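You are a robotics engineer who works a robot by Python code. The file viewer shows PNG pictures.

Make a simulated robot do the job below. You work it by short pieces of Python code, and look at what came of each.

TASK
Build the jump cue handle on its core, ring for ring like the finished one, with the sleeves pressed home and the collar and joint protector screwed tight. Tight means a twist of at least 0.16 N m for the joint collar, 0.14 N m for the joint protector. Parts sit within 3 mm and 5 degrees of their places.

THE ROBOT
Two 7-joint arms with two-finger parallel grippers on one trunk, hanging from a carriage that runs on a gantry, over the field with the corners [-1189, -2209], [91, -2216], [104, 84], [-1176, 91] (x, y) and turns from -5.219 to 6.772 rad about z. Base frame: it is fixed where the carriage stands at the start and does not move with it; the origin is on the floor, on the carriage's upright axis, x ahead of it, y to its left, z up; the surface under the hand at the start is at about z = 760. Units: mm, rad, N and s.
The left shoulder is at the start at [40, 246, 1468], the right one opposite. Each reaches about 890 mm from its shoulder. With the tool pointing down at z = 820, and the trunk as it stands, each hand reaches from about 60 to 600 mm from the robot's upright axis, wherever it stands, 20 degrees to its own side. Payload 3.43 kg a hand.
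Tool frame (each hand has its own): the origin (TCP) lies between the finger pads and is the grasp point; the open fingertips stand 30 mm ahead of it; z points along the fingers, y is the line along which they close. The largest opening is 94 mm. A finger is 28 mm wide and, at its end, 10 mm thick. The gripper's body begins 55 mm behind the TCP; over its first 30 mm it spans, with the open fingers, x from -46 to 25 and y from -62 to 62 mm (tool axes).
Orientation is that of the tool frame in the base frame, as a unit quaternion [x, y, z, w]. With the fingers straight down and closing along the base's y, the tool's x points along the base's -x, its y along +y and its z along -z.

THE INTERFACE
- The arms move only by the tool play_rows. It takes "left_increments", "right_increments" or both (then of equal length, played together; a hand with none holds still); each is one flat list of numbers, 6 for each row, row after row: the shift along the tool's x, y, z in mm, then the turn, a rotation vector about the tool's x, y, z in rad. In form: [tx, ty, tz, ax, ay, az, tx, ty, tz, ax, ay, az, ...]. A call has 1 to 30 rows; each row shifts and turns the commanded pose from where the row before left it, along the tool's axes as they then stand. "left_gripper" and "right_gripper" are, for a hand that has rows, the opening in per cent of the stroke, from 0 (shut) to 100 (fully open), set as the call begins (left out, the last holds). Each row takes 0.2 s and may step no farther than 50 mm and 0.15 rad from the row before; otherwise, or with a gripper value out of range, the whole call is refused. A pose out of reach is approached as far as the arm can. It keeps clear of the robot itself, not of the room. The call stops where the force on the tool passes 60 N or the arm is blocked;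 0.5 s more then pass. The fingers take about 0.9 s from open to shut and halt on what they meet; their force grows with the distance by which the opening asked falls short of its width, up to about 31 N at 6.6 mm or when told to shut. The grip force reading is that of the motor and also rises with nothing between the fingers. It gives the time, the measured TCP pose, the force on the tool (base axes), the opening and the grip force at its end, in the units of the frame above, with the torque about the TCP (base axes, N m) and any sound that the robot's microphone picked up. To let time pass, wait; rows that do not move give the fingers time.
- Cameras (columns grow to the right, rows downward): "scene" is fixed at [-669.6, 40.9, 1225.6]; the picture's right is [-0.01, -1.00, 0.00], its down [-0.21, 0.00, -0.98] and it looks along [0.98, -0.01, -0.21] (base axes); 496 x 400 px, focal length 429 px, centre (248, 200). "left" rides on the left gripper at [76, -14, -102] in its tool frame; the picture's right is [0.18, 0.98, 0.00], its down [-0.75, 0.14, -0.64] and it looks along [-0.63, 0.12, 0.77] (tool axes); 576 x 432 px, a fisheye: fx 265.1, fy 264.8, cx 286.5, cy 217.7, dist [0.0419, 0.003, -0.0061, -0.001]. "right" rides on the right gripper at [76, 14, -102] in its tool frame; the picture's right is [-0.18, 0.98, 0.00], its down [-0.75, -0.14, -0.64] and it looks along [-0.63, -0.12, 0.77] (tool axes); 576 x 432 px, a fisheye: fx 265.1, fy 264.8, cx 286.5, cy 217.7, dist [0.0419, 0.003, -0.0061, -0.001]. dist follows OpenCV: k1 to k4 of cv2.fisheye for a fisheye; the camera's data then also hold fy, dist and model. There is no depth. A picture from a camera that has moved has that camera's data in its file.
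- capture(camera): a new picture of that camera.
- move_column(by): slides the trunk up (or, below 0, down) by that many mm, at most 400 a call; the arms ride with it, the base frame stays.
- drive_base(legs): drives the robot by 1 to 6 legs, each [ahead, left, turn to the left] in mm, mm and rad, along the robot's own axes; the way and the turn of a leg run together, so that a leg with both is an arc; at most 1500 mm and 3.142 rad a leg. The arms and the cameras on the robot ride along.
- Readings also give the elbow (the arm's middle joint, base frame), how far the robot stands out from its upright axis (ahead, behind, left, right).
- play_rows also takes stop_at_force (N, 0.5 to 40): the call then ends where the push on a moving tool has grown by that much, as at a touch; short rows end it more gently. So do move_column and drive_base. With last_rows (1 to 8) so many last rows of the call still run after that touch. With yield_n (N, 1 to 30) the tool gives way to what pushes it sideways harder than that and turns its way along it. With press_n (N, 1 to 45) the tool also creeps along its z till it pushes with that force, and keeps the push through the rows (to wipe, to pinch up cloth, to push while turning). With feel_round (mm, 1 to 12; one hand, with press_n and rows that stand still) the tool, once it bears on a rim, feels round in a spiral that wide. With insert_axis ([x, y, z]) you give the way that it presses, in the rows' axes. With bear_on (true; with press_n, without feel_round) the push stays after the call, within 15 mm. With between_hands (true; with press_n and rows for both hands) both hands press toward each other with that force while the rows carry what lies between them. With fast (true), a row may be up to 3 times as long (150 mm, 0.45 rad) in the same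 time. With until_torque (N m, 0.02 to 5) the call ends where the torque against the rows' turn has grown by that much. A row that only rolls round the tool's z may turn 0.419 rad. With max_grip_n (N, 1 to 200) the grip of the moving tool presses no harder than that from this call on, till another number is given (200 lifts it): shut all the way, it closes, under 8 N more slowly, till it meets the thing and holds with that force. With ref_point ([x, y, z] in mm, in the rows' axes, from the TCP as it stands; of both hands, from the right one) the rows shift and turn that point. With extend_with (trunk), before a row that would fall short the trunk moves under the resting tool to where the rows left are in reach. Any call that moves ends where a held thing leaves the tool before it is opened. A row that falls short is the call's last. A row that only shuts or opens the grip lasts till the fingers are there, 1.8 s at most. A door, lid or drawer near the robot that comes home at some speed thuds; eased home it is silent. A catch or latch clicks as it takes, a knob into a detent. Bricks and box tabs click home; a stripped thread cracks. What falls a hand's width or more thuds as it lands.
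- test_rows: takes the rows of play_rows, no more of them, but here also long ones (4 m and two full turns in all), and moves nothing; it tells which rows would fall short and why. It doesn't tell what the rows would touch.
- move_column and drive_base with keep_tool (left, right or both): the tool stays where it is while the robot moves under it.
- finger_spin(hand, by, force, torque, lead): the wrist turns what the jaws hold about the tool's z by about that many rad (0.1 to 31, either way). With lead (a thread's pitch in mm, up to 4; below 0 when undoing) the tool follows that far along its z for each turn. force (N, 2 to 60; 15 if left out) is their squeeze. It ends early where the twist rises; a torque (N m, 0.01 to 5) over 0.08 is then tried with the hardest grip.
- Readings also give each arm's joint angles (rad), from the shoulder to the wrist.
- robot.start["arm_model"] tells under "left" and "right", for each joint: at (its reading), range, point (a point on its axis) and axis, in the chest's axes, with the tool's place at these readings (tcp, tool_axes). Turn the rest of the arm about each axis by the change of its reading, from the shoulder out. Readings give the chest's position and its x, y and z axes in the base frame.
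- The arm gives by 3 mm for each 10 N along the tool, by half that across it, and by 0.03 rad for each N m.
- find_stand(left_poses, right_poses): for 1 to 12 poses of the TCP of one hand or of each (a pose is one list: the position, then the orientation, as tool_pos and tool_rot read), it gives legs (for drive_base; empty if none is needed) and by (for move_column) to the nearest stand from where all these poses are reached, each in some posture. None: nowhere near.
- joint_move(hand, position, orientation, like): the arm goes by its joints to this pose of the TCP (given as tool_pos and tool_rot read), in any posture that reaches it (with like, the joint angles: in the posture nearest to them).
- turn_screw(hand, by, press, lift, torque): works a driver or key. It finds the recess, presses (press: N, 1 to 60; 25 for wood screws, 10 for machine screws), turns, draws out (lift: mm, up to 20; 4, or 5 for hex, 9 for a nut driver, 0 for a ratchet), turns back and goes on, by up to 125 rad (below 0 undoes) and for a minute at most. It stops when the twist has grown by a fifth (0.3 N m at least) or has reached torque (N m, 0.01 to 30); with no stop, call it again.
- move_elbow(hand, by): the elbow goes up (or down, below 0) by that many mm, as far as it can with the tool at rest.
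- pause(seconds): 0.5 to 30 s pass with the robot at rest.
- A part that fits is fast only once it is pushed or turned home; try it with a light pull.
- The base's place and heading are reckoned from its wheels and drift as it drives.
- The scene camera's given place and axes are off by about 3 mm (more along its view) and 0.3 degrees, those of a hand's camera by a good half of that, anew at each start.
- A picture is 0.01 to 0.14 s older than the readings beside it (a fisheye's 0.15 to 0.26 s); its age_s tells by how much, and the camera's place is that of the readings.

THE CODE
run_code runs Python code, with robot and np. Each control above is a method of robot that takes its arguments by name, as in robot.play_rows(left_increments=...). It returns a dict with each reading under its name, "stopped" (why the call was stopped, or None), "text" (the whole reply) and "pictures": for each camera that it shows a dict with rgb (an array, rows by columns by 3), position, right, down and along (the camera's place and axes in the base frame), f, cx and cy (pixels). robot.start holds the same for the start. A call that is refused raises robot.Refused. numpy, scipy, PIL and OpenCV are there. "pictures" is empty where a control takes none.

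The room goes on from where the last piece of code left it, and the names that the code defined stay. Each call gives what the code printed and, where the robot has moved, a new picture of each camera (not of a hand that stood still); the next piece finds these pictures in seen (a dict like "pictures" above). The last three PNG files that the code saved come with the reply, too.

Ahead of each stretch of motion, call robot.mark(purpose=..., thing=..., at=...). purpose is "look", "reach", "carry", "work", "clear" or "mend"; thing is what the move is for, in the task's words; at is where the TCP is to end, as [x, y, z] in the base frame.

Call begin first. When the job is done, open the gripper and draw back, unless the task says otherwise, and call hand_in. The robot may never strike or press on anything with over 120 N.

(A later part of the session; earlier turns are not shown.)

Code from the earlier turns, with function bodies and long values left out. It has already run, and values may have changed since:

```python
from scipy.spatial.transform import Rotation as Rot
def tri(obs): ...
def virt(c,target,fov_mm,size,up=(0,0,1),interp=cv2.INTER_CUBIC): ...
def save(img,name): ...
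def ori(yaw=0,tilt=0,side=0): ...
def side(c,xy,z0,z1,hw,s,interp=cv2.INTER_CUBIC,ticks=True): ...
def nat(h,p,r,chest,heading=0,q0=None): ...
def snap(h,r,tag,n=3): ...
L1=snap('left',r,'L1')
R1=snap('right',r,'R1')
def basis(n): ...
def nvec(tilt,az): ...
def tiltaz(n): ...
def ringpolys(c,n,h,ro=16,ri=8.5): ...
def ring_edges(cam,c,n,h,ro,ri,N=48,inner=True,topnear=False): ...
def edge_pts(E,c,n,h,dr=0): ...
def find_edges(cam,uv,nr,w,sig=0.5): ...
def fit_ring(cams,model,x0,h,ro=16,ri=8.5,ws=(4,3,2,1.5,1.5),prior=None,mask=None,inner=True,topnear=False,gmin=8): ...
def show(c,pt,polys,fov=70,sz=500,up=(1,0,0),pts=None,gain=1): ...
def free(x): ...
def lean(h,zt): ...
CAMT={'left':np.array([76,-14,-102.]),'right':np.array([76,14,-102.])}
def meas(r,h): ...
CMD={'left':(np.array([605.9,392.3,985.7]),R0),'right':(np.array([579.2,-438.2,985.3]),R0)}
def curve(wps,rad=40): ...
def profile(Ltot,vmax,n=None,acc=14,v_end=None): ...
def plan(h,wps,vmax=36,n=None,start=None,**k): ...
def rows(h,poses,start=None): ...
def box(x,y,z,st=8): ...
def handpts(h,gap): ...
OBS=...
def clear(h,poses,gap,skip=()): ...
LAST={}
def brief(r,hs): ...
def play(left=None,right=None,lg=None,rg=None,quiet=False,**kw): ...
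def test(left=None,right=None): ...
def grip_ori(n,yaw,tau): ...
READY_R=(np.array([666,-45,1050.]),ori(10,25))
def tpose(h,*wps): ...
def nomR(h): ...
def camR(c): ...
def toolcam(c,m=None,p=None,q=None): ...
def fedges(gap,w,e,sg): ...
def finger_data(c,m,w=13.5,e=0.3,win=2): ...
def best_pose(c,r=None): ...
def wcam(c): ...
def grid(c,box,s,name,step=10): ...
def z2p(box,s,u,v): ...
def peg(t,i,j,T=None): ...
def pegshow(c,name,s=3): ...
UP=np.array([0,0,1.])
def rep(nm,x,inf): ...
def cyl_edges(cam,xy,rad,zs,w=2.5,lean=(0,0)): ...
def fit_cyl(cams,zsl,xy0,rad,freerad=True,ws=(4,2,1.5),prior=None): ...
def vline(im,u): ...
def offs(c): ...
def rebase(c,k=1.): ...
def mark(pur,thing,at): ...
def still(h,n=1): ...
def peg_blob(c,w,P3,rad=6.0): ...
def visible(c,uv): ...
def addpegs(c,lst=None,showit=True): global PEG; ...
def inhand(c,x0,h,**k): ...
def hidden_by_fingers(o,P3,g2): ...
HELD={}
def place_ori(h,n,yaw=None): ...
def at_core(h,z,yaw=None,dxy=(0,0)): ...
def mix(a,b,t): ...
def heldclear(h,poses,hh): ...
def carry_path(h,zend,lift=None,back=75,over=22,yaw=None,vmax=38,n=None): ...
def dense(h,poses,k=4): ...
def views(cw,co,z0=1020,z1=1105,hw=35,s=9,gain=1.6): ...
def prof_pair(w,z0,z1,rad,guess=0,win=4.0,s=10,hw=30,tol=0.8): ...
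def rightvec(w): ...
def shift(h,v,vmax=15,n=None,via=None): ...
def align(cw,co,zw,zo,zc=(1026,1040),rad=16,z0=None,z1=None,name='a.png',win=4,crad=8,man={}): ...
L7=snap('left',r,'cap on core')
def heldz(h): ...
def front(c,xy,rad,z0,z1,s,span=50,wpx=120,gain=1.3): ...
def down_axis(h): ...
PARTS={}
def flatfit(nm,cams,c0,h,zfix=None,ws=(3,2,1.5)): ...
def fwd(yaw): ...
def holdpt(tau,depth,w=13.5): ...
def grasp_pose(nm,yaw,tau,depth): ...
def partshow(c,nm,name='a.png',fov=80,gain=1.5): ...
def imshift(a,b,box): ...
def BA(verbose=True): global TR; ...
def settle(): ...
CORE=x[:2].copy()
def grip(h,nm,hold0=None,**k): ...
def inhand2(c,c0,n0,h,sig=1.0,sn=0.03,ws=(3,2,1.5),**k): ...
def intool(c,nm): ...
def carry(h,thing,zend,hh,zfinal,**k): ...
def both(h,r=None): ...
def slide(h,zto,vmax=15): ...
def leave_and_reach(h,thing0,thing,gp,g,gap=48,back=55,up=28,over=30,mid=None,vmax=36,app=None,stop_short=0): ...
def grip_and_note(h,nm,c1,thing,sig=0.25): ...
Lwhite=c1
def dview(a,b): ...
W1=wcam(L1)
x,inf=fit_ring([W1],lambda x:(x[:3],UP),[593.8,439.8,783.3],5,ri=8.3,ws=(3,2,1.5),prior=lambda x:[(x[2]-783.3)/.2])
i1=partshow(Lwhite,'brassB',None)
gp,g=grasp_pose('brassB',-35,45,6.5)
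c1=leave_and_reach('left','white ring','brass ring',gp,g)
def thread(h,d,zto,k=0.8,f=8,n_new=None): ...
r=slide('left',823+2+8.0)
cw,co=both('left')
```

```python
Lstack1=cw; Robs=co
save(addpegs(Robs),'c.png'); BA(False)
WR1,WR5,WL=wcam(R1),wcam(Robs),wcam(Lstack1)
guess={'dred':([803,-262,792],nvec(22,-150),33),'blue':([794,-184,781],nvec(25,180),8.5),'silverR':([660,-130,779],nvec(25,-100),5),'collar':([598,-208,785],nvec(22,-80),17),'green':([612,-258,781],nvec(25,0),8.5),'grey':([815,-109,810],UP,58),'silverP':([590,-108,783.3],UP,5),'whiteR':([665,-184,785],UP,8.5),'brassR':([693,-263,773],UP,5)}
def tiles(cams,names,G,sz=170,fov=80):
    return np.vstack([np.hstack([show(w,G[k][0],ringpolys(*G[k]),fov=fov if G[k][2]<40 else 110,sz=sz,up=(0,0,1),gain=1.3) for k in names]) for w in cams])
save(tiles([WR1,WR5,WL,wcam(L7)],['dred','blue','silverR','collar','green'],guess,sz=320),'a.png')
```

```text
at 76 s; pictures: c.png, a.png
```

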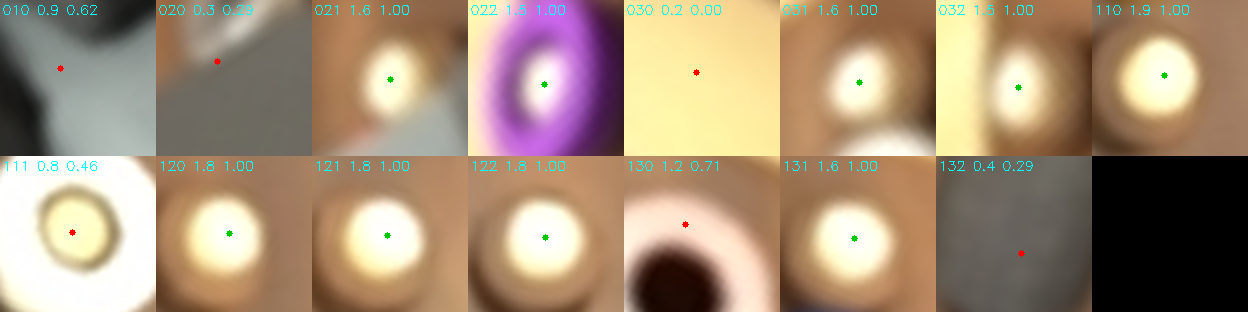

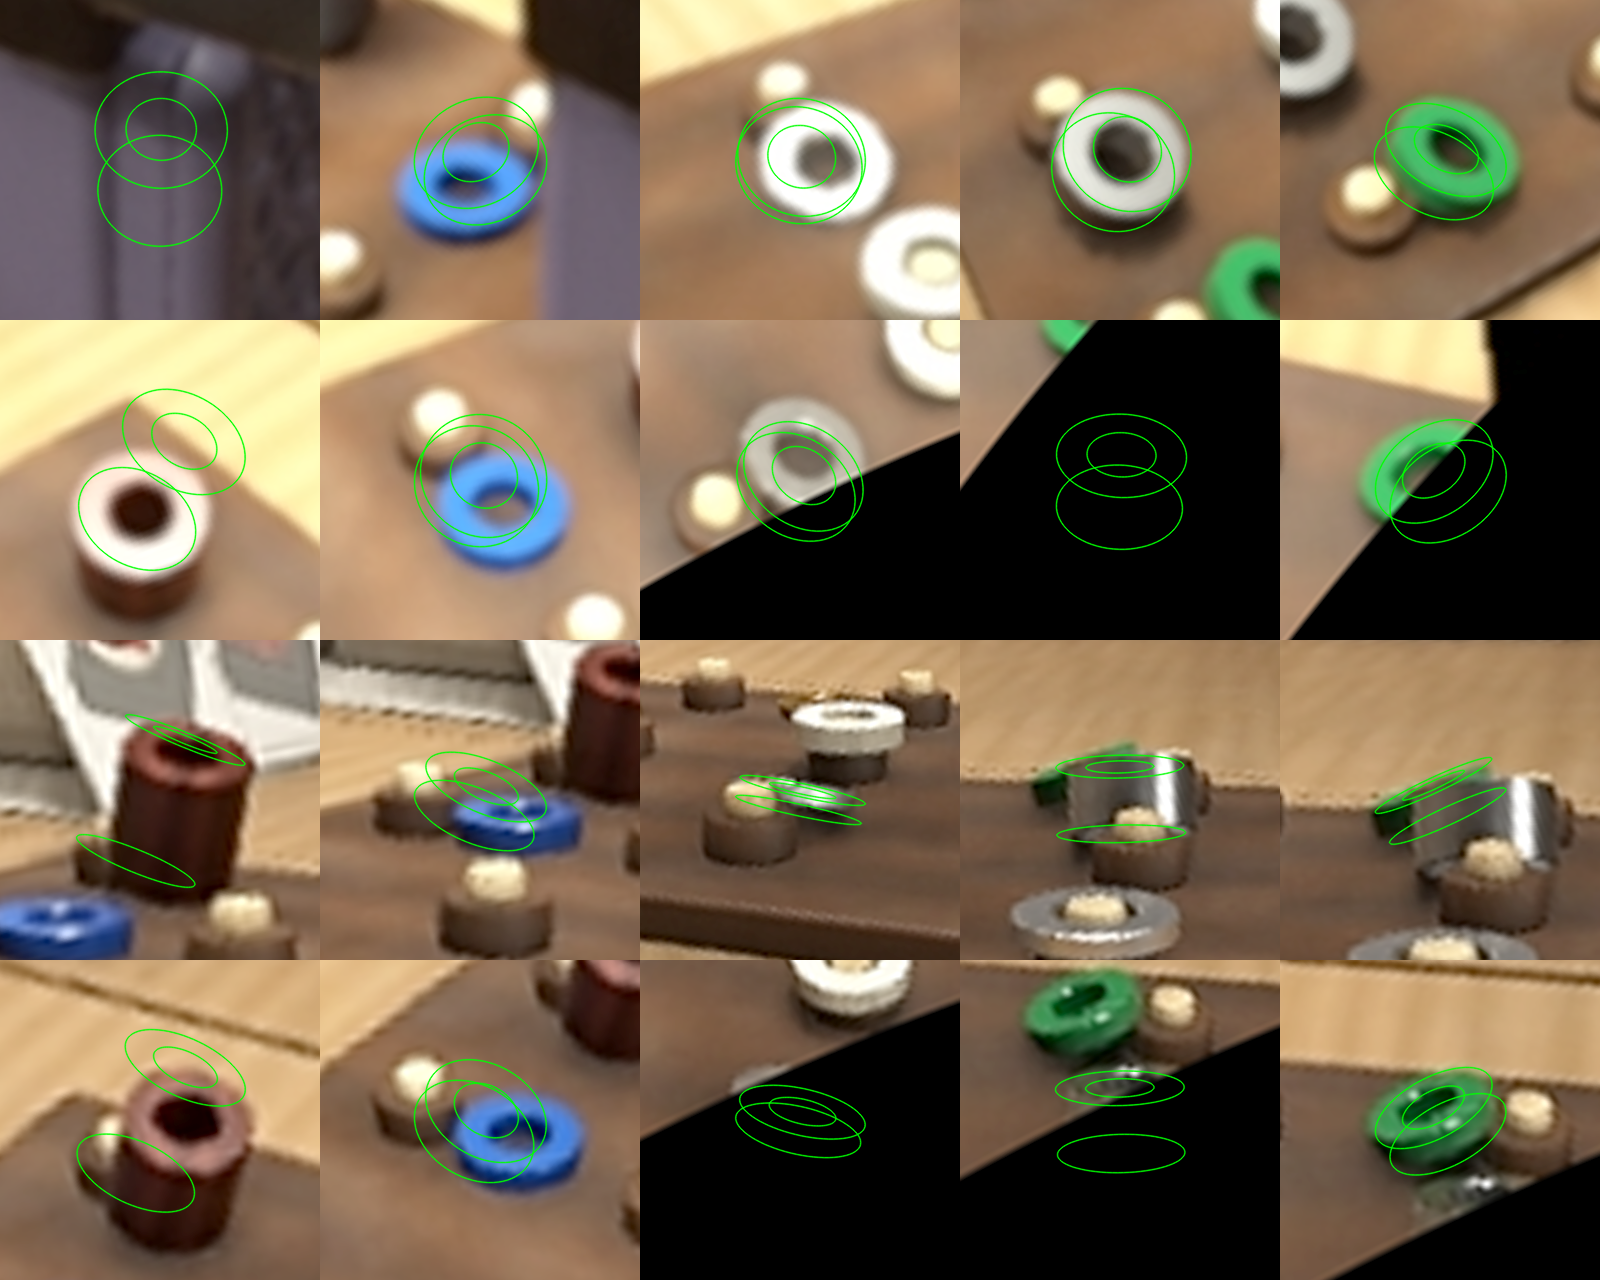

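```python
W7=wcam(L7); cams=[WR1,WR5,WL,W7]
def tp(k,i,u,v,sz=320): return (virt(cams[i],guess[k][0],80,(sz,sz),(0,0,1)),u,v)
top,e=tri([tp('dred',1,139,192),tp('dred',2,188,115),tp('dred',3,187,158)]); bot,e2=tri([tp('dred',2,172,238),tp('dred',3,175,255)]); print(top,e,bot,e2)
n0=(top-bot)/np.linalg.norm(top-bot)
def freefit(nm,cams,c0,n0,h,ws=(2.5,2,1.5,1.5),zt=770.6,zs=1.0,**k):
    def pr(x):
        c,n=free(x); return [(c[2]-15.6*np.hypot(*n[:2])-h/2*n[2]-zt)/zs] if zt else []
    x,inf=fit_ring(cams,free,[*c0,n0[0]/n0[2],n0[1]/n0[2]],h,ro=15.8,ri=8.3,ws=ws,prior=pr,**k); c,n=free(x)
    print(nm,np.round(c,1),tiltaz(n),'low %.1f'%(c[2]-15.6*np.hypot(*n[:2])-h/2*n[2]),'rms %.2f'%inf['rms'],np.round(inf['sd'],3)); PARTS[nm]=(c.copy(),n,h)
freefit('dred',[WR5,WL,W7],top-n0*16.5,n0,33,inner='all',topnear=True)
tb,e=tri([tp('blue',0,145,181),tp('blue',1,183,187),tp('blue',2,198,168),tp('blue',3,200,168)]); print(tb,e)
freefit('blue',cams,tb-[0,0,4.2],UP,8.5)
ts,e=tri([tp('silverR',0,186,161),tp('silverR',1,163,130),tp('silverR',2,165,150)]); print(ts,e)
freefit('silverR',[WR1,WL],ts-[0,0,2.4],nvec(25,-100),4.8)
freefit('collar',[WR1],[597,-208,786],nvec(22,-80),17.5,inner='all')
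freefit('green',[WR1,W7],[614,-259,781],nvec(25,0),8.5)
save(tiles(cams,['dred','blue','silverR','collar','green'],PARTS,sz=320),'a.png')
```

```text
[ 784.1829 -241.0865  808.0493] [array([5.9, 1.5]), array([-3.3, -3.8]), array([-2.5,  3. ])] [ 790.7401 -247.4354  775.8839] [array([ 1.7, -0. ]), array([-1.6, -0. ])]
dred [ 789.  -245.1  792.7] [ 22.  143.3] low 771.5 rms 0.58 [0.143 0.19  0.13  0.007 0.008]
[ 784.422  -186.1439  780.3953] [array([-3. ,  3.1]), array([ 3.7, -3. ]), array([-1.2, -2.6]), array([-3.3,  2.5])]
blue [ 785.  -186.1  777. ] [ 3.2 12.4] low 771.9 rms 0.46 [0.143 0.109 0.111 0.011 0.01 ]
[ 663.4819 -135.6199  780.7836] [array([-3. ,  2.8]), array([6.1, 4.3]), array([-10.4,  -3.9])]
silverR [ 665.  -134.1  779.9] [  19.  -100.7] low 772.6 rms 0.31 [0.139 0.14  0.078 0.009 0.009]
collar [ 596.8 -207.2  782.5] [ 19.9 -65.1] low 768.9 rms 0.43 [0.421 0.922 1.273 0.019 0.02 ]
green [ 614.9 -258.7  781.3] [ 22.4 -11.1] low 771.4 rms 0.40 [0.134 0.131 0.166 0.015 0.013]
at 76 s; pictures: a.png
```

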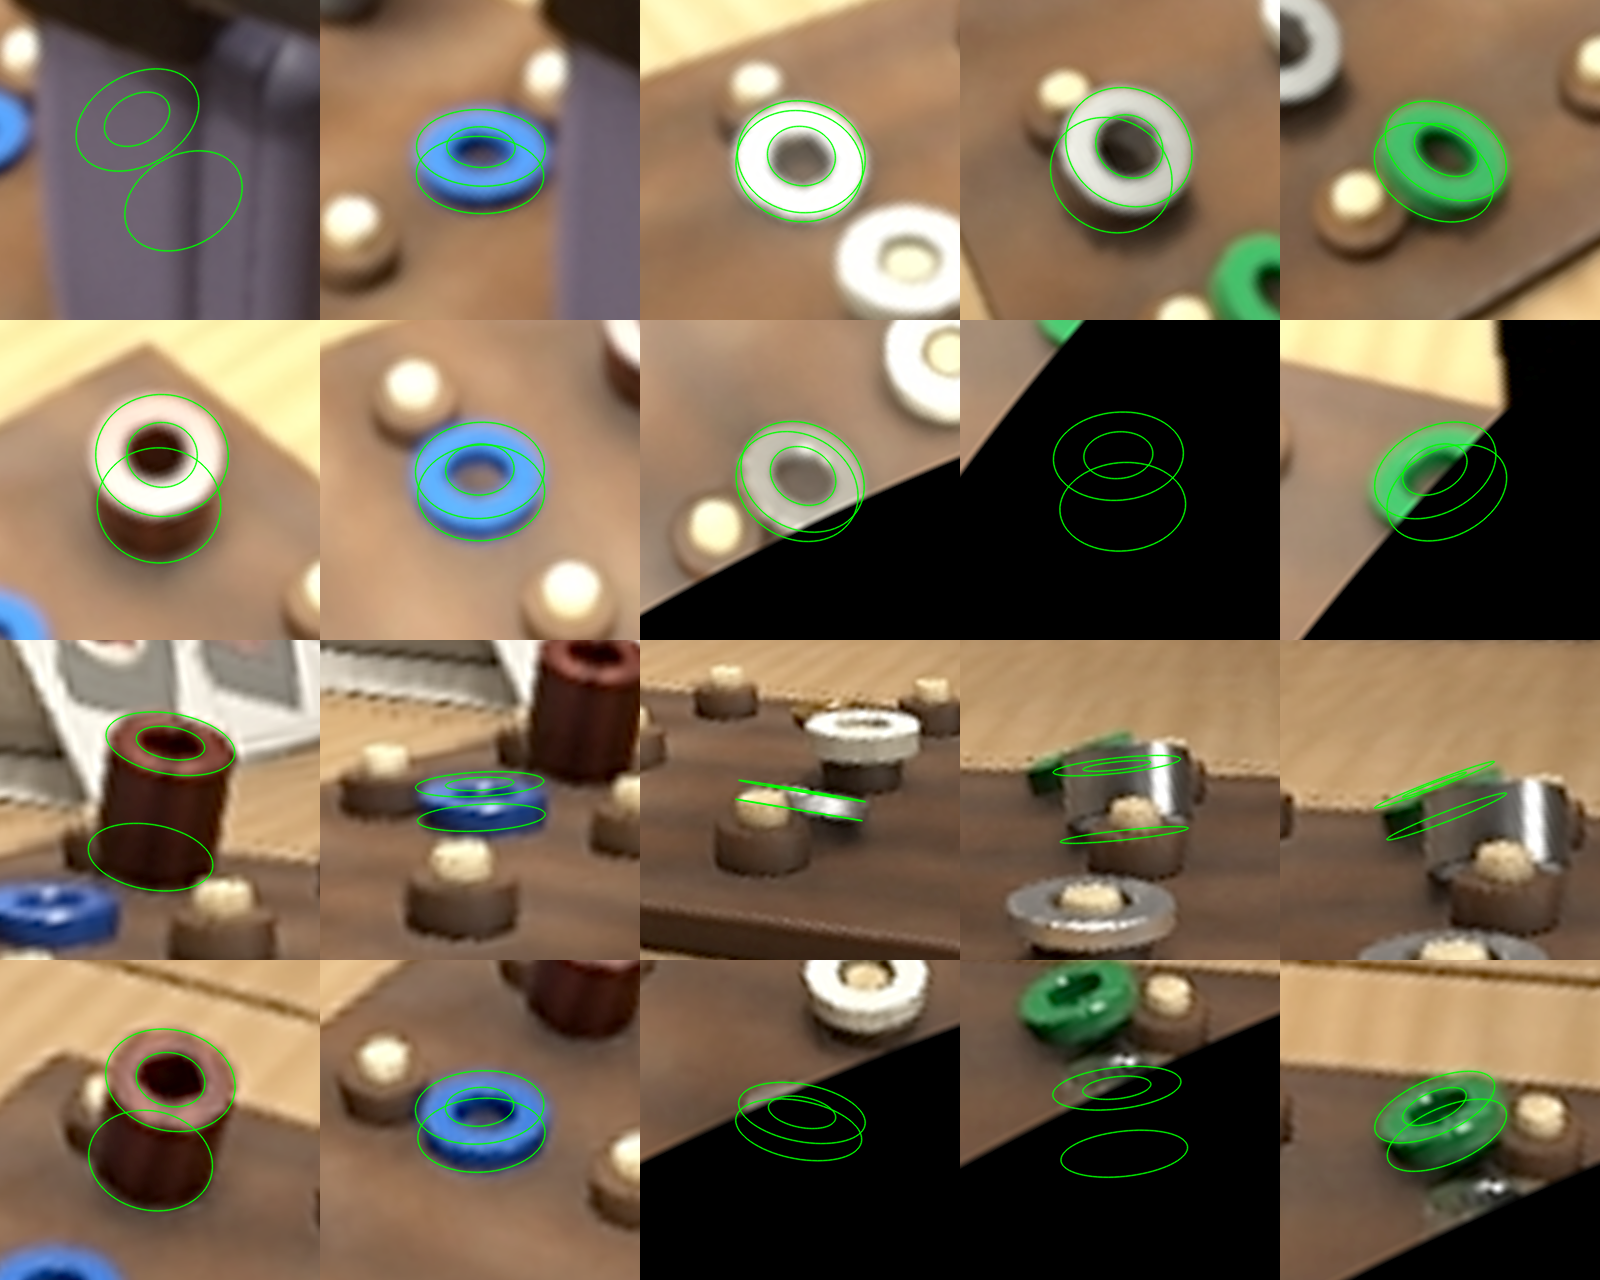

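```python
def handpts(h,gap):
    g=gap/2; cy=CAMT[h][1]
    return dict(fing=np.vstack([box((-13.5,13.5),(g,g+9),(0,30),4),box((-13.5,13.5),(-g-9,-g),(0,30),4),box((-15,15),(g,g+17),(-55,0),5),box((-15,15),(-g-17,-g),(-55,0),5)]),
        body=np.vstack([box((-46,25),(-62,62),(-110,-55),5),box((-40,40),(-50,50),(-240,-110))]),cam=box((60,96),(cy-18,cy+18),(-130,-88),6))
OBS['dred']=(786,-243,24,760,814); OBS['grey']=(815,-109,16,760,840); OBS['maple']=(817,288,16,760,827)
for yaw in (15,25,35,45,55):
    gp,g=grasp_pose('dred',yaw,45,5.5)
    print(yaw,np.round(gp),clear('right',[(gp,g)],50,skip=('dred',)),[ (dz,)+tuple(np.round(nat('right',gp,g,np.array([100,81,1460+dz]))[1:],2)) for dz in (-60,-90,-120)])
READY={'right':READY_R,'left':(np.array([666,253,1050.]),ori(-10,25))}
print(nat('left',*READY['left'],np.array([100,81,1360.]),q0=np.array(LAST['r']['left_joint angles'])))
```

```text
15 [ 771. -243.  813.] {'fing-z': 777.6, 'body-z': 801.7, 'cam-z': 768.6} [(-60, np.float64(0.0), np.float64(0.44), np.float64(2.0)), (-90, np.float64(0.0), np.float64(0.43), np.float64(2.0)), (-120, np.float64(0.0), np.float64(0.44), np.float64(2.0))]
25 [ 771. -245.  814.] {'fing-z': 776.4, 'body-z': 803.2, 'cam-z': 775.1} [(-60, np.float64(0.0), np.float64(0.47), np.float64(2.0)), (-90, np.float64(0.0), np.float64(0.44), np.float64(2.0)), (-120, np.float64(0.0), np.float64(0.44), np.float64(2.0))]
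35 [ 772. -246.  815.] {'fing-z': 775.5, 'body-z': 805.7, 'cam-z': 782.8} [(-60, np.float64(0.01), np.float64(0.32), np.float64(4.0)), (-90, np.float64(0.0), np.float64(0.45), np.float64(2.0)), (-120, np.float64(0.0), np.float64(0.44), np.float64(2.0))]
45 [ 773. -248.  815.] {'fing-z': 775.0, 'body-z': 809.1, 'cam-z': 791.3} [(-60, np.float64(0.01), np.float64(0.32), np.float64(4.0)), (-90, np.float64(0.0), np.float64(0.5), np.float64(2.0)), (-120, np.float64(0.0), np.float64(0.44), np.float64(2.0))]
55 [ 775. -249.  816.] {'fing-z': 774.8, 'body-z': 813.3, 'cam-z': 800.4} [(-60, np.float64(8.24), np.float64(0.04), np.float64(4.0)), (-90, np.float64(0.0), np.float64(0.41), np.float64(4.0)), (-120, np.float64(0.0), np.float64(0.48), np.float64(2.0))]
(array([ 1.5869,  0.6828, -1.7949,  1.7676, -1.0754, -0.3671,  2.4196]), np.float64(0.01491308843013537), np.float64(0.3906626764797876), np.int64(5))
at 76 s; pictures: none, as the robot has not moved
```

```python
gp,g=grasp_pose('dred',48,45,3); nd=PARTS['dred'][1]
p,q=CMD['left']; f=fwd(-35)
wl=[(p-f*60+[0,0,30],q,30),(READY['left'][0]+[-25,0,-50],READY['left'][1],60),READY['left']]
wr=[(gp+nd*45+[0,0,90],g)]
pl=plan('left',wl,n=14); pr=plan('right',wr,n=14)
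print(clear('left',dense('left',pl),48),clear('right',dense('right',pr),48)); t=test(pl,pr); print(t); assert t.startswith('every')
mark('clear','brass ring',READY['left'][0]); play(still('left'),lg=48,quiet=True)
mark('reach','dark red sleeve',gp)
r=play(pl,pr,rg=47)
r=robot.move_column(by=-90,keep_tool='left'); CMD['right']=(CMD['right'][0]-[0,0,90],CMD['right'][1])
r=settle(); brief(r,['left','right'])
Rd,Lobs=both('right',r)
save(np.vstack([addpegs(Rd),addpegs(Lobs)]),'b.png'); partshow(Rd,'dred');
```

```text
{'fing-z': 826.1, 'fing-core': 15.1, 'fing-hub': 33.1, 'body-core': 11.3} {}
every row is in reach
left t 79.8 pos [ 664.2  252.6 1050. ] off [-1.8 -0.4  0. ] roff [-0.004 -0.007 -0.003] F [0.4, 0.3, -0.8] T [0.0, -0.01, -0.01] gap 47.6 gf 0.1 
   q [0.581, 0.459, -0.586, 1.566, -1.253, -1.014, 1.649] chest z 1460.8
right t 79.8 pos [ 757.3 -237.6  950.6] off [-2.1 -0.   0.9] roff [-0.004  0.006 -0.005] F [-0.3, 0.8, 0.1] T [0.01, -0.03, 0.02] gap 46.9 gf 0.0 
   q [0.456, 0.075, 0.538, 0.906, -0.754, -0.672, -0.873] chest z 1460.8
STOP: None | ["left joints allow a turn about the tool's z of: [5.585, -3.84]", "right joints allow a turn about the tool's z of: [6.283, -4.363]"]
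left t 82.8 pos [ 665.5  253.9 1051.9] off [-0.5  0.9  1.9] roff [-0.005 -0.006 -0.001] F [-0.2, 0.5, -0.5] T [-0.01, 0.0, -0.01] gap 47.6 gf 0.1 
   q [0.993, 0.623, -0.972, 1.689, -1.457, -0.717, 2.161] chest z 1370.7
right t 82.8 pos [ 758.1 -237.8  860.4] off [-1.3 -0.2  0.7] roff [-0.008  0.009 -0.005] F [0.4, 0.8, 0.1] T [-0.01, 0.0, 0.0] gap 46.9 gf 0.1 
   q [0.459, 0.065, 0.559, 0.906, -0.747, -0.684, -0.895] chest z 1370.7
dred in tool [42.2 -1.  62.1] [-0.698  0.001 -0.716]
at 83 s; pictures: scene, right, left, b.png, a.png
```

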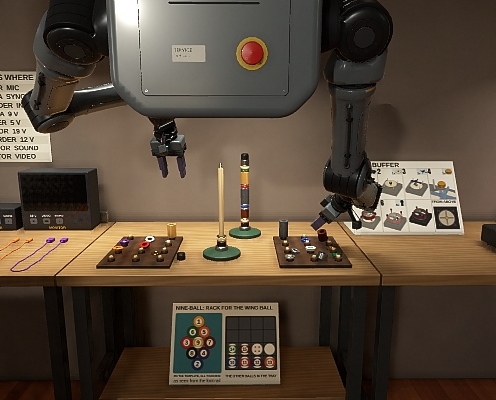

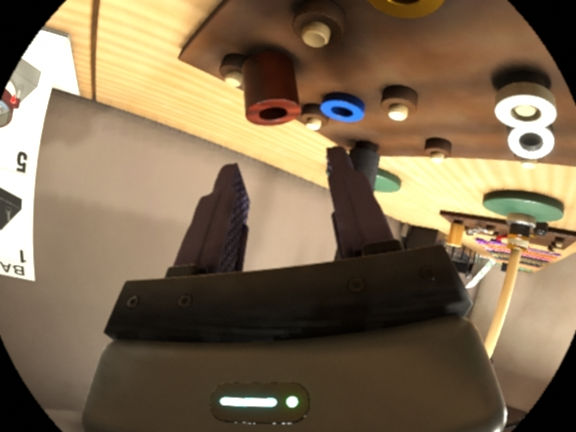

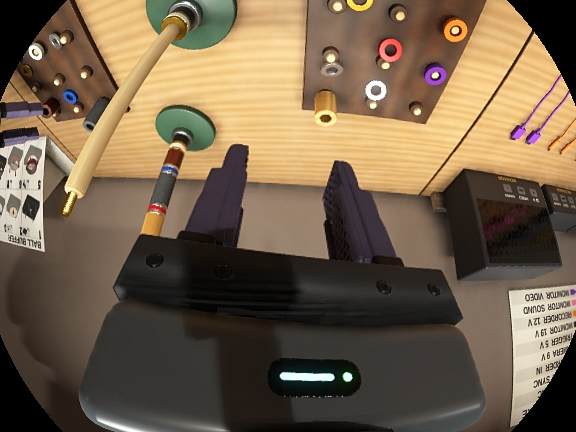

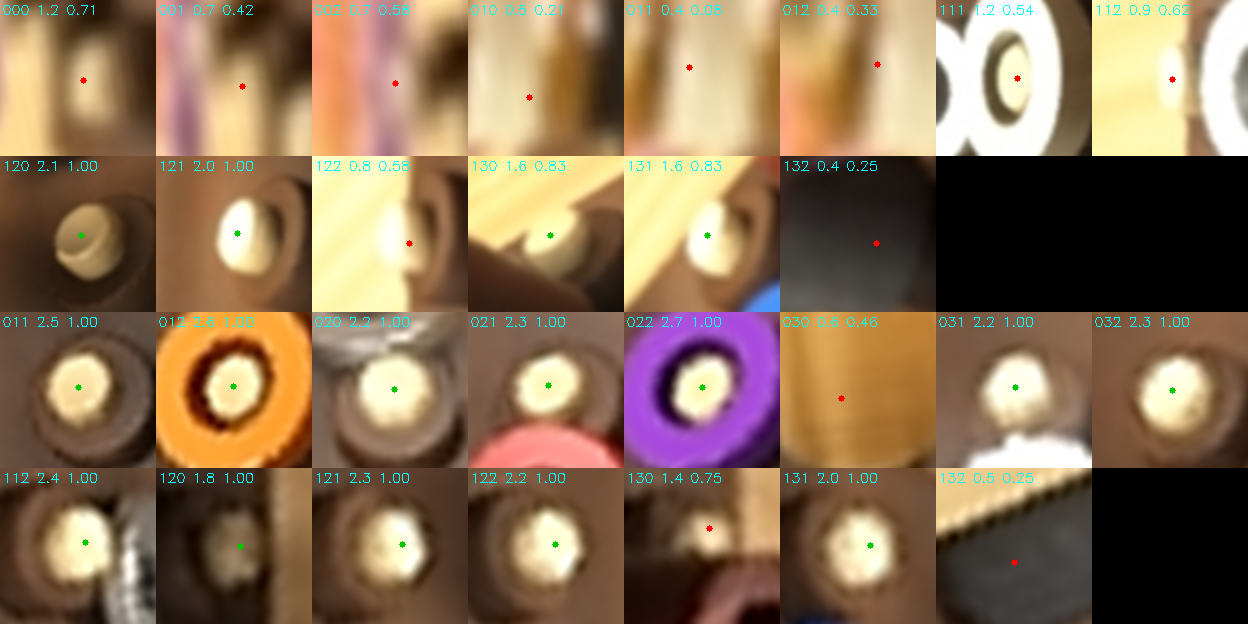

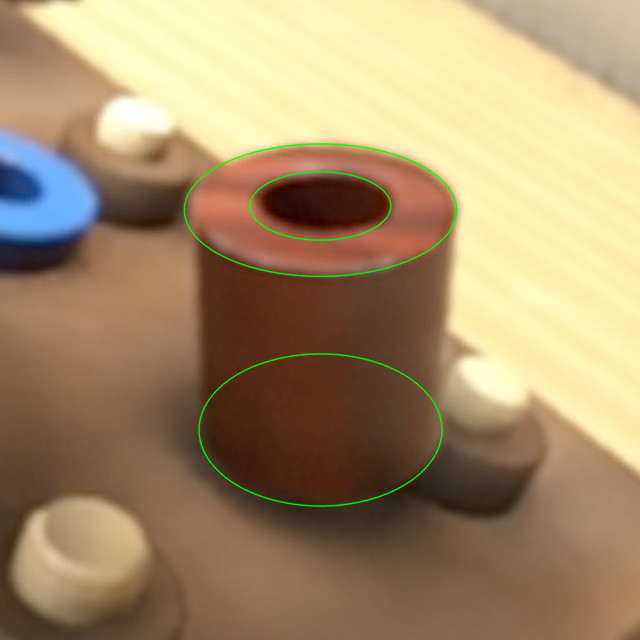

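```python
BA()
WRd,WLo,WR5=wcam(Rd),wcam(Lobs),wcam(Robs)
c,n,h=PARTS['dred']; freefit('dred',[WRd,WR5,wcam(Lstack1),wcam(L7)],c,n,33,inner='all',topnear=True,zs=2)
c,n,h=PARTS['blue']; freefit('blue',[WRd,WR5,WLo,wcam(R1)],c,n,8.3,zs=2)
i1=partshow(Rd,'dred',None)
gp,g=grasp_pose('dred',48,45,3); nd=PARTS['dred'][1]
rebase(Rd,0.7)
pl=plan('right',[(gp+nd*30,g,12),(gp,g)],vmax=14); print(len(pl),clear('right',pl,47,skip=('dred',)),test(right=pl))
play(right=pl,quiet=True); r=settle(); brief(r,['right']); c1=snap('right',r,'at dred')
save(np.hstack([i1,partshow(c1,'dred',None)]),'a.png'); print(holdpt(45,3))
```

```text
{'left': array([ 0.0585, -1.3618, -0.9356, -0.0034,  0.0015,  0.0013]), 'right': array([-0.9789,  0.438 ,  5.0013, -0.0006, -0.002 , -0.0032])} [ 592.5284  290.3267   -0.0073  591.1169 -258.4103   -0.0023  786.8142   74.7227]
L1 8 rms 0.32 [-0.524 -0.454 -0.456 -0.001  0.001 -0.001]
hover cap 7 rms 0.20 [ 0.414 -0.301 -1.415 -0.    -0.002  0.   ]
R1 8 rms 0.17 [ 0.834  0.812  0.305 -0.    -0.001 -0.   ]
cap gripped 5 rms 0.41 [ 0.228  0.106 -0.344 -0.     0.    -0.   ]
at brassA 2 2 rms 0.12 [ 0.221 -0.002 -0.161 -0.    -0.     0.   ]
obs 11 rms 0.18 [-0.393  0.164  0.541  0.     0.     0.001]
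obs 9 rms 0.18 [-0.092 -0.249  0.443 -0.    -0.    -0.   ]
work 4 rms 0.20 [ 0.077  0.028  0.319 -0.    -0.    -0.   ]
obs 12 rms 0.17 [-0.171 -0.056 -0.548  0.     0.     0.   ]
dred [ 789.6 -245.1  792.8] [ 22.5 141.8] low 771.5 rms 0.59 [0.078 0.064 0.052 0.004 0.004]
blue [ 786.3 -186.2  776. ] [ 1.7 29.5] low 771.4 rms 0.30 [0.097 0.085 0.074 0.006 0.006]
dred in tool [42.2 -1.2 62.5] [-0.704  0.011 -0.71 ]
5 {'fing-z': 777.6, 'body-z': 812.6, 'cam-z': 797.4} every row is in reach
right t 84.6 pos [ 771.4 -247.9  818.7] off [-2.  -0.7  0.6] roff [0.001 0.003 0.001] F [-0.1, -0.4, 0.0] T [0.02, -0.01, 0.0] gap 46.9 gf 0.1 
   q [0.597, 0.161, 0.527, 0.511, -0.656, -0.494, -1.066] chest z 1370.7
dred in tool [10.4 -1.4 29.9] [-0.706  0.002 -0.708]
[11.3787  0.     27.8787]
at 85 s; pictures: scene, right, a.png
```

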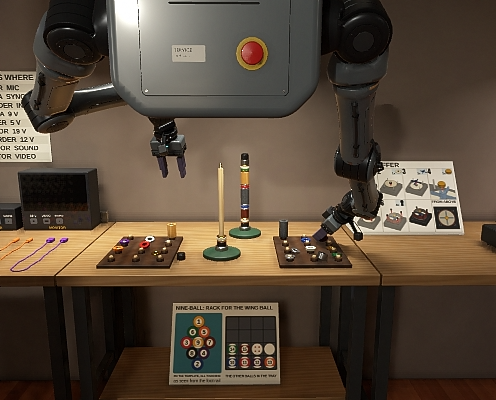

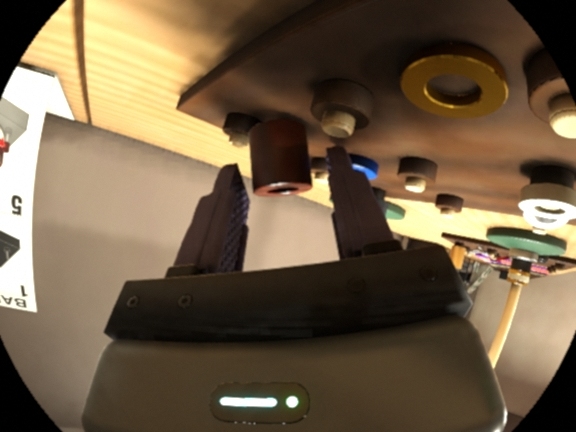

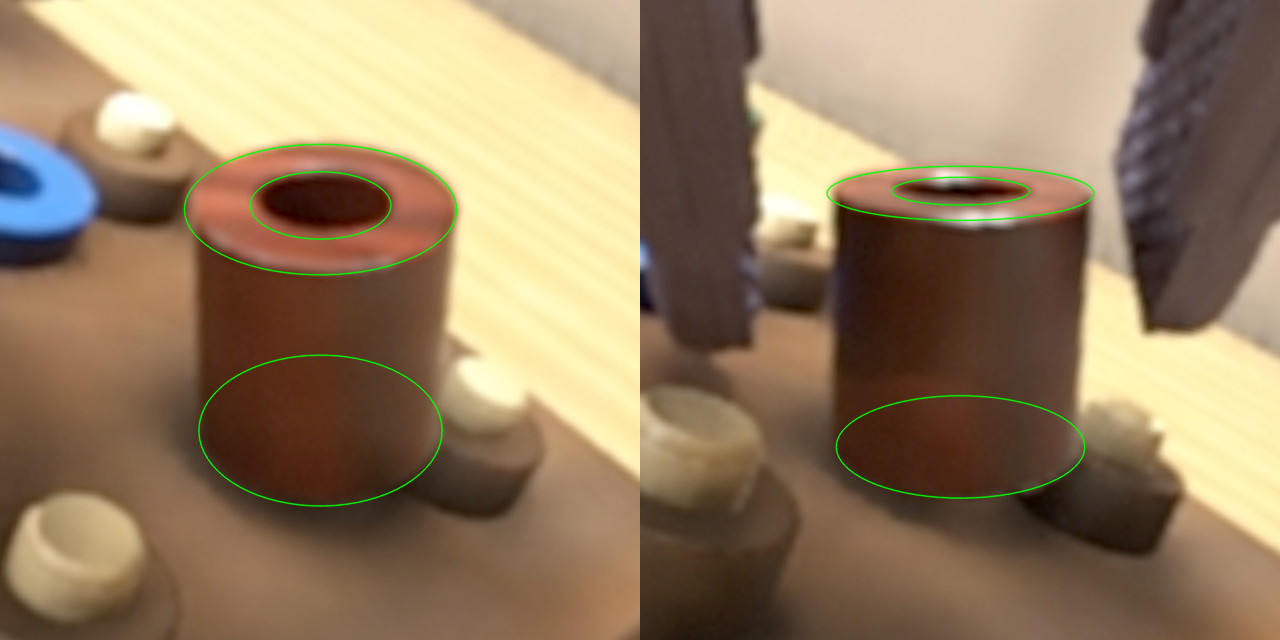

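```python
def inhand2(c,c0,n0,h,sig=1.0,sn=0.03,ws=(3,2,1.5),ro=15.8,**k):
    tc=toolcam(c); c0=np.array(c0,float); n0=np.array(n0,float); a0=np.arctan2(-n0[0],-n0[2])
    def mask(cam,P3,uv): return ~hidden_by_fingers(cam['position'],P3,15.6)
    def m(x):
        n=np.array([-np.sin(x[3]),x[4],-np.cos(x[3])]); return x[:3],n/np.linalg.norm(n)
    x,inf=fit_ring([tc],m,[c0[0],0,c0[2],a0,0],h,ro=ro,ri=8.3,mask=mask,ws=ws,prior=lambda x:np.repeat([(x[0]-c0[0])/sig,x[1]/0.3,(x[2]-c0[2])/sig,(x[3]-a0)/sn,x[4]/0.01],9)/3,**k)
    cc,n=m(x); print('in hand',np.round(cc,1),'tau %.1f side %.1f'%(np.degrees(x[3]),np.degrees(x[4])),'prior',np.round(c0,1),'%.1f'%np.degrees(a0),'rms %.2f'%inf['rms'])
    im=np.hstack([show(tc,cc,ringpolys(cc,n,h,ro,8.3),fov=max(56,h+30),gain=1.6,up=n,sz=450),show(tc,cc,[],fov=max(56,h+30),gain=1.6,up=n,sz=450)])
    return cc,n,im
def grip_and_note(h,nm,c1,thing,sig=0.25,sn=0.008,**k):
    mark('reach',thing,CMD[h][0]); cg=grip(h,nm,quiet=True); r=LAST['r']; print('gap',r[h+'_finger_gap'],r[h+'_grasp_force'],r[h+'_force'])
    assert 28<r[h+'_finger_gap']<33
    c0,n0,hh=intool(c1,nm); cc,n,im=inhand2(cg,c0,n0,hh,sig=sig,sn=sn,**k); save(im,'b.png'); HELD[h]=(cc*[1,0,1],n); rebase(c1,0.5); return cg
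Rat_dred=c1
cg=grip_and_note('right','dred',c1,'dark red sleeve',sig=0.4,sn=0.02,topnear=True)
pl=carry_path('right',1049+16.5+4,lift=nd*18+[0,0,25],over=22); D=dense('right',pl)
print(len(pl),clear('right',D,31,skip=('dred',)),heldclear('right',[d for d in D if np.linalg.norm(d[0][:2]-pl[-1][0][:2])>2.5],33),test(right=pl))
```

```text
gap 30.0 31.3 [-0.3, -0.7, 3.1]
in hand [10.3 -0.5 29.2] tau 44.5 side 0.7 prior [10.4 -1.4 29.9] 44.9 rms 0.34
17 {'fing-z': 783.2, 'fing-core': 7.6, 'body-z': 815.2, 'cam-z': 800.1} 9.9 every row is in reach
at 86 s; pictures: scene, right, b.png
```

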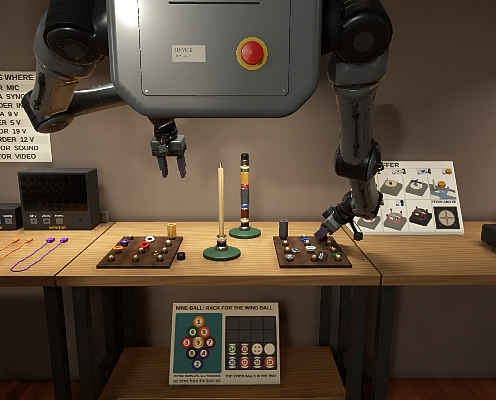

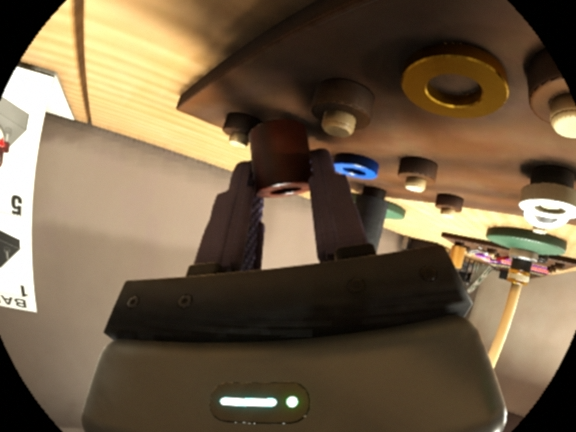

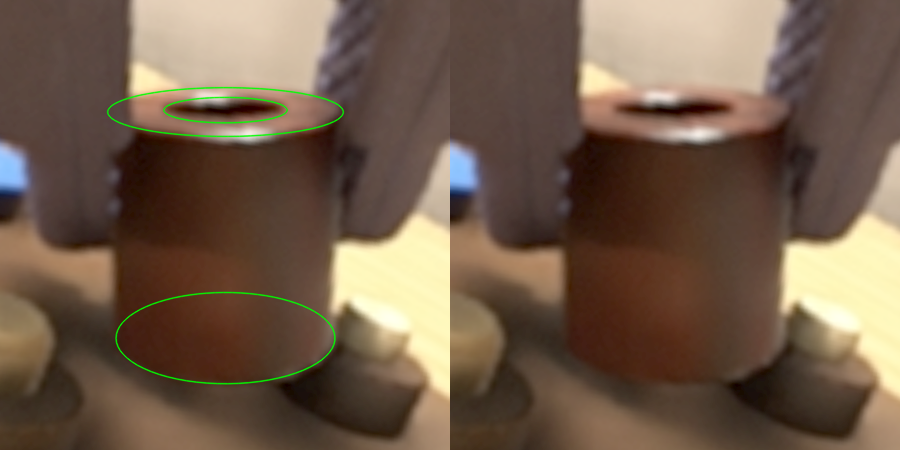

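```python
HELD['right']=(np.array([10.3,-0.2,29.4]),np.array([-0.703,0.0,-0.711]))
cw,co=carry('right','dark red sleeve',1056+16.5,33,845,lift=nd*18+[0,0,25],over=26)
d=align(cw,co,(1058,1066),(1058,1066),z1=1100,rad=15.8)
```

```text
17 {'fing-z': 783.2, 'fing-core': 9.1, 'fing-dred': 0.0, 'body-z': 815.3, 'cam-z': 800.1} held-core 15.0
every row is in reach
right t 92.1 pos [ 663.2   96.8 1101.4] off [-0.1 -0.   0.8] roff [-0.001 -0.002  0.004] F [0.0, -0.3, -0.7] T [0.0, -0.05, 0.03] gap 30.0 gf 30.8 
   q [0.808, 0.332, -0.82, 1.756, -1.101, -0.909, 1.518] chest z 1370.5
right core -0.35 r7.75 s58 | part 0.35 r15.55 s105
left core -0.95 r7.95 s23 | part 1.25 r15.65 s161
part minus core [-1.51 -1.64] per view [0.7 2.2]
at 92 s; pictures: scene, right, a.png
```

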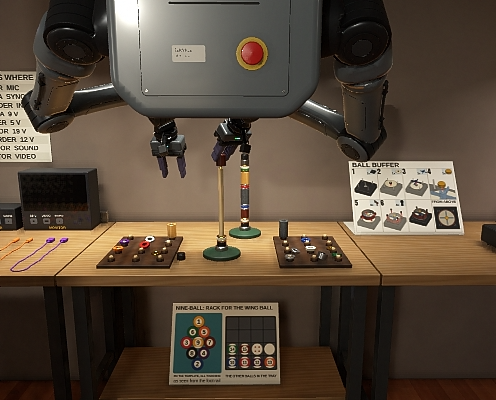

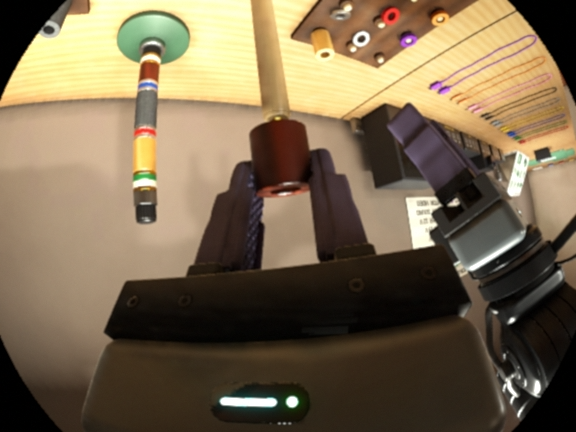

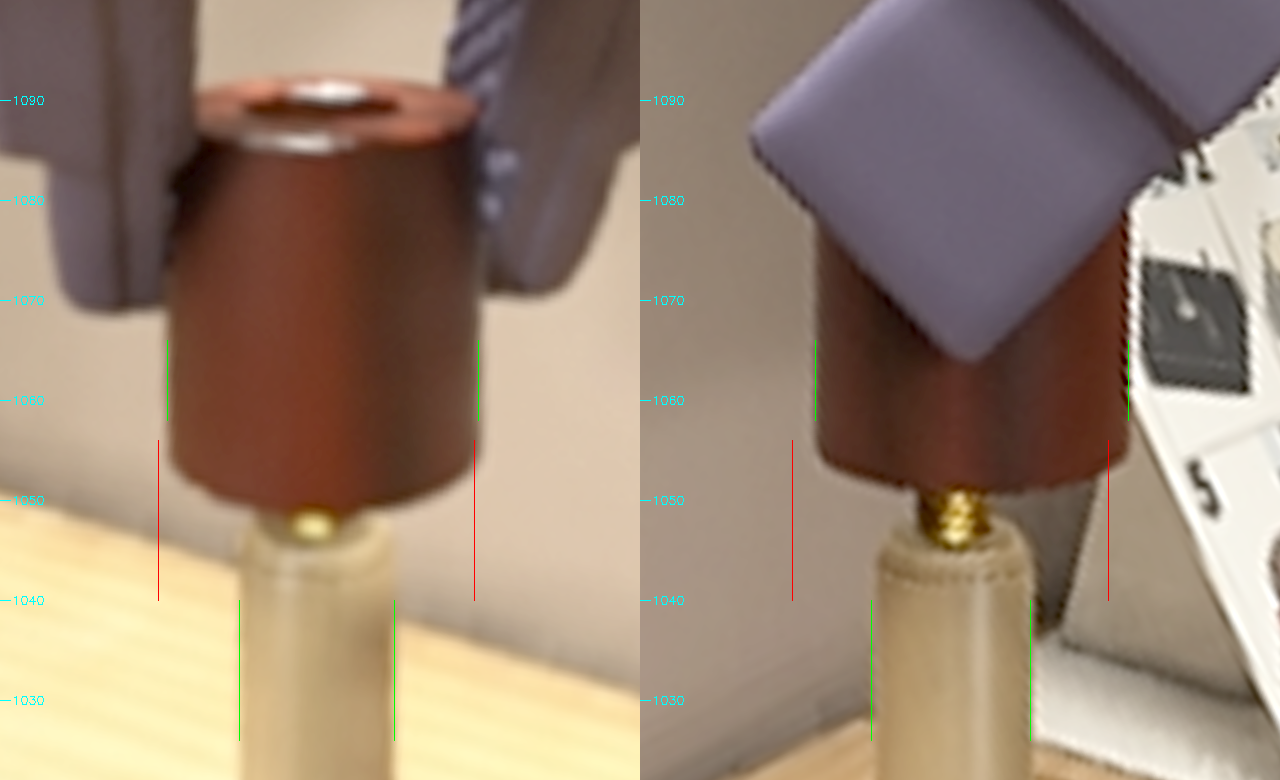

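```python
OBS.pop('dred',None)
r=thread('right',dview(0.7,1.9),1047-30+16.5,k=0.9)
cw,co=both('right'); print(LAST['r']['right_mean force'],heldz('right'))
z=heldz('right')-16.5
d=align(cw,co,(z+2,z+10),(z+2,z+10),zc=(z-28,z-14),z1=z+50,rad=15.8)
```

```text
right t 94.5 pos [ 664.1   99.5 1062.7] off [-0.3  1.3  1.1] roff [-0.001 -0.002  0.004] F [0.3, 0.1, -0.4] T [-0.02, 0.01, -0.01] gap 30.0 gf 30.9 
   q [0.757, 0.358, -0.883, 1.723, -0.915, -0.892, 1.377] chest z 1370.5
STOP: None | ["right joints allow a turn about the tool's z of: [2.443, -5.585]"]
[-0.24, -0.01, 0.18] 1033.5
right core -1.25 r7.75 s68 | part -1.00 r15.30 s105
left core -0.65 r7.75 s63 | part -0.80 r15.70 s147
part minus core [ 0.29 -0.13] per view [ 0.25 -0.15]
at 95 s; pictures: scene, right, a.png
```

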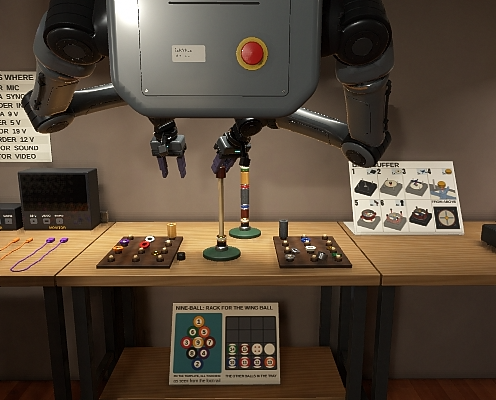

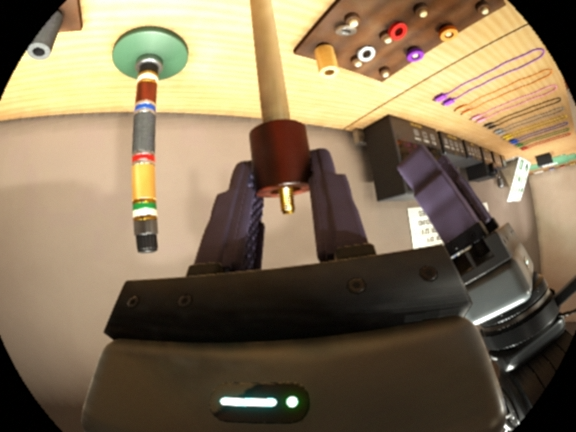

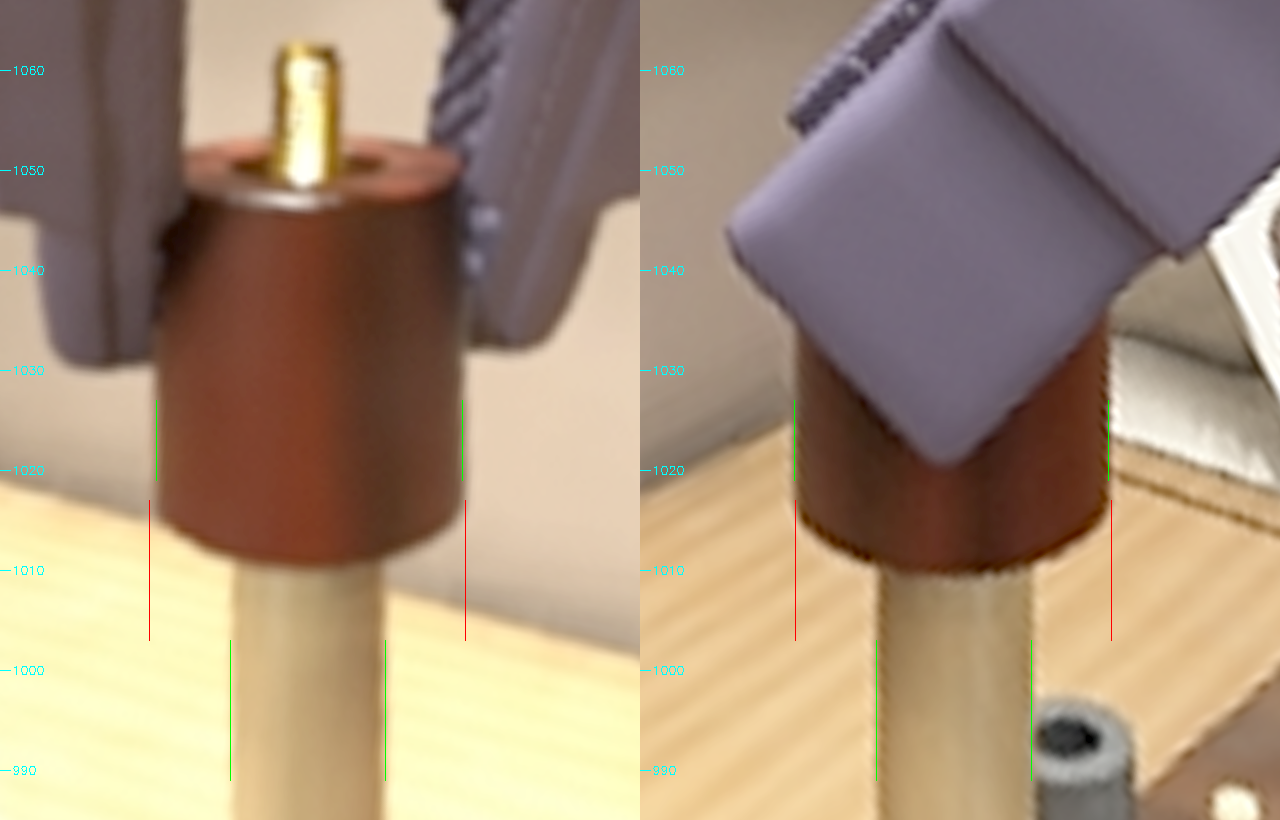

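```python
rebase(cw,0.6)
p,q=CMD['right']; print(clear('right',[(p-[0,0,heldz('right')-843],q)],31))
r=slide('right',869,vmax=14)
r=play(right=shift('right',[0,0,842-heldz('right')],n=7,vmax=4),stop_at_force=8)
cw,co=both('right'); print(LAST['r']['right_mean force'],heldz('right'))
def stackview(c,z0,z1,name='a.png',s=10):
    w=wcam(c); im=np.hstack([side(w,CORE,z0,z1,35,s),front(w,CORE,15.7,z0,z1,s,wpx=200,gain=1.6)])
    if name: save(im,name)
    return im
stackview(cw,785,885);
```

```text
{'fing-core': 6.1, 'body-core': 9.9}
right t 97.9 pos [664.8  97.9 898. ] off [ 0.7 -0.5  0.9] roff [-0.001 -0.002 -0.004] F [0.2, 0.5, 0.2] T [0.01, 0.02, 0.02] gap 29.9 gf 30.5 
   q [0.648, 0.361, -1.169, 1.428, -0.312, -0.66, 0.998] chest z 1370.9
STOP: None | ["right joints allow a turn about the tool's z of: [2.443, -5.236]"]
right t 100.2 pos [665.5  99.  872.2] off [1.4 0.6 2.1] roff [ 0.004 -0.002 -0.005] F [-0.2, 0.0, 1.3] T [0.02, 0.0, 0.07] gap 29.9 gf 31.1 
   q [0.646, 0.346, -1.215, 1.361, -0.253, -0.606, 0.983] chest z 1369.6
STOP: stopped in row 7 (right hand): the force on the tool changed by as much as was asked; the commanded pose now lies on the row's line, as far along as the tool got | ["right joints allow a turn about the tool's z of: [2.443, -5.236]", 'heard: snap', "stopped in row 7 (right hand): the force on the tool changed by as much as was asked; the commanded pose now lies on the row's line, as far along as the tool got"]
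[-1.07, -0.18, 0.86] 844.1217011636165
at 101 s; pictures: scene, right, a.png
```

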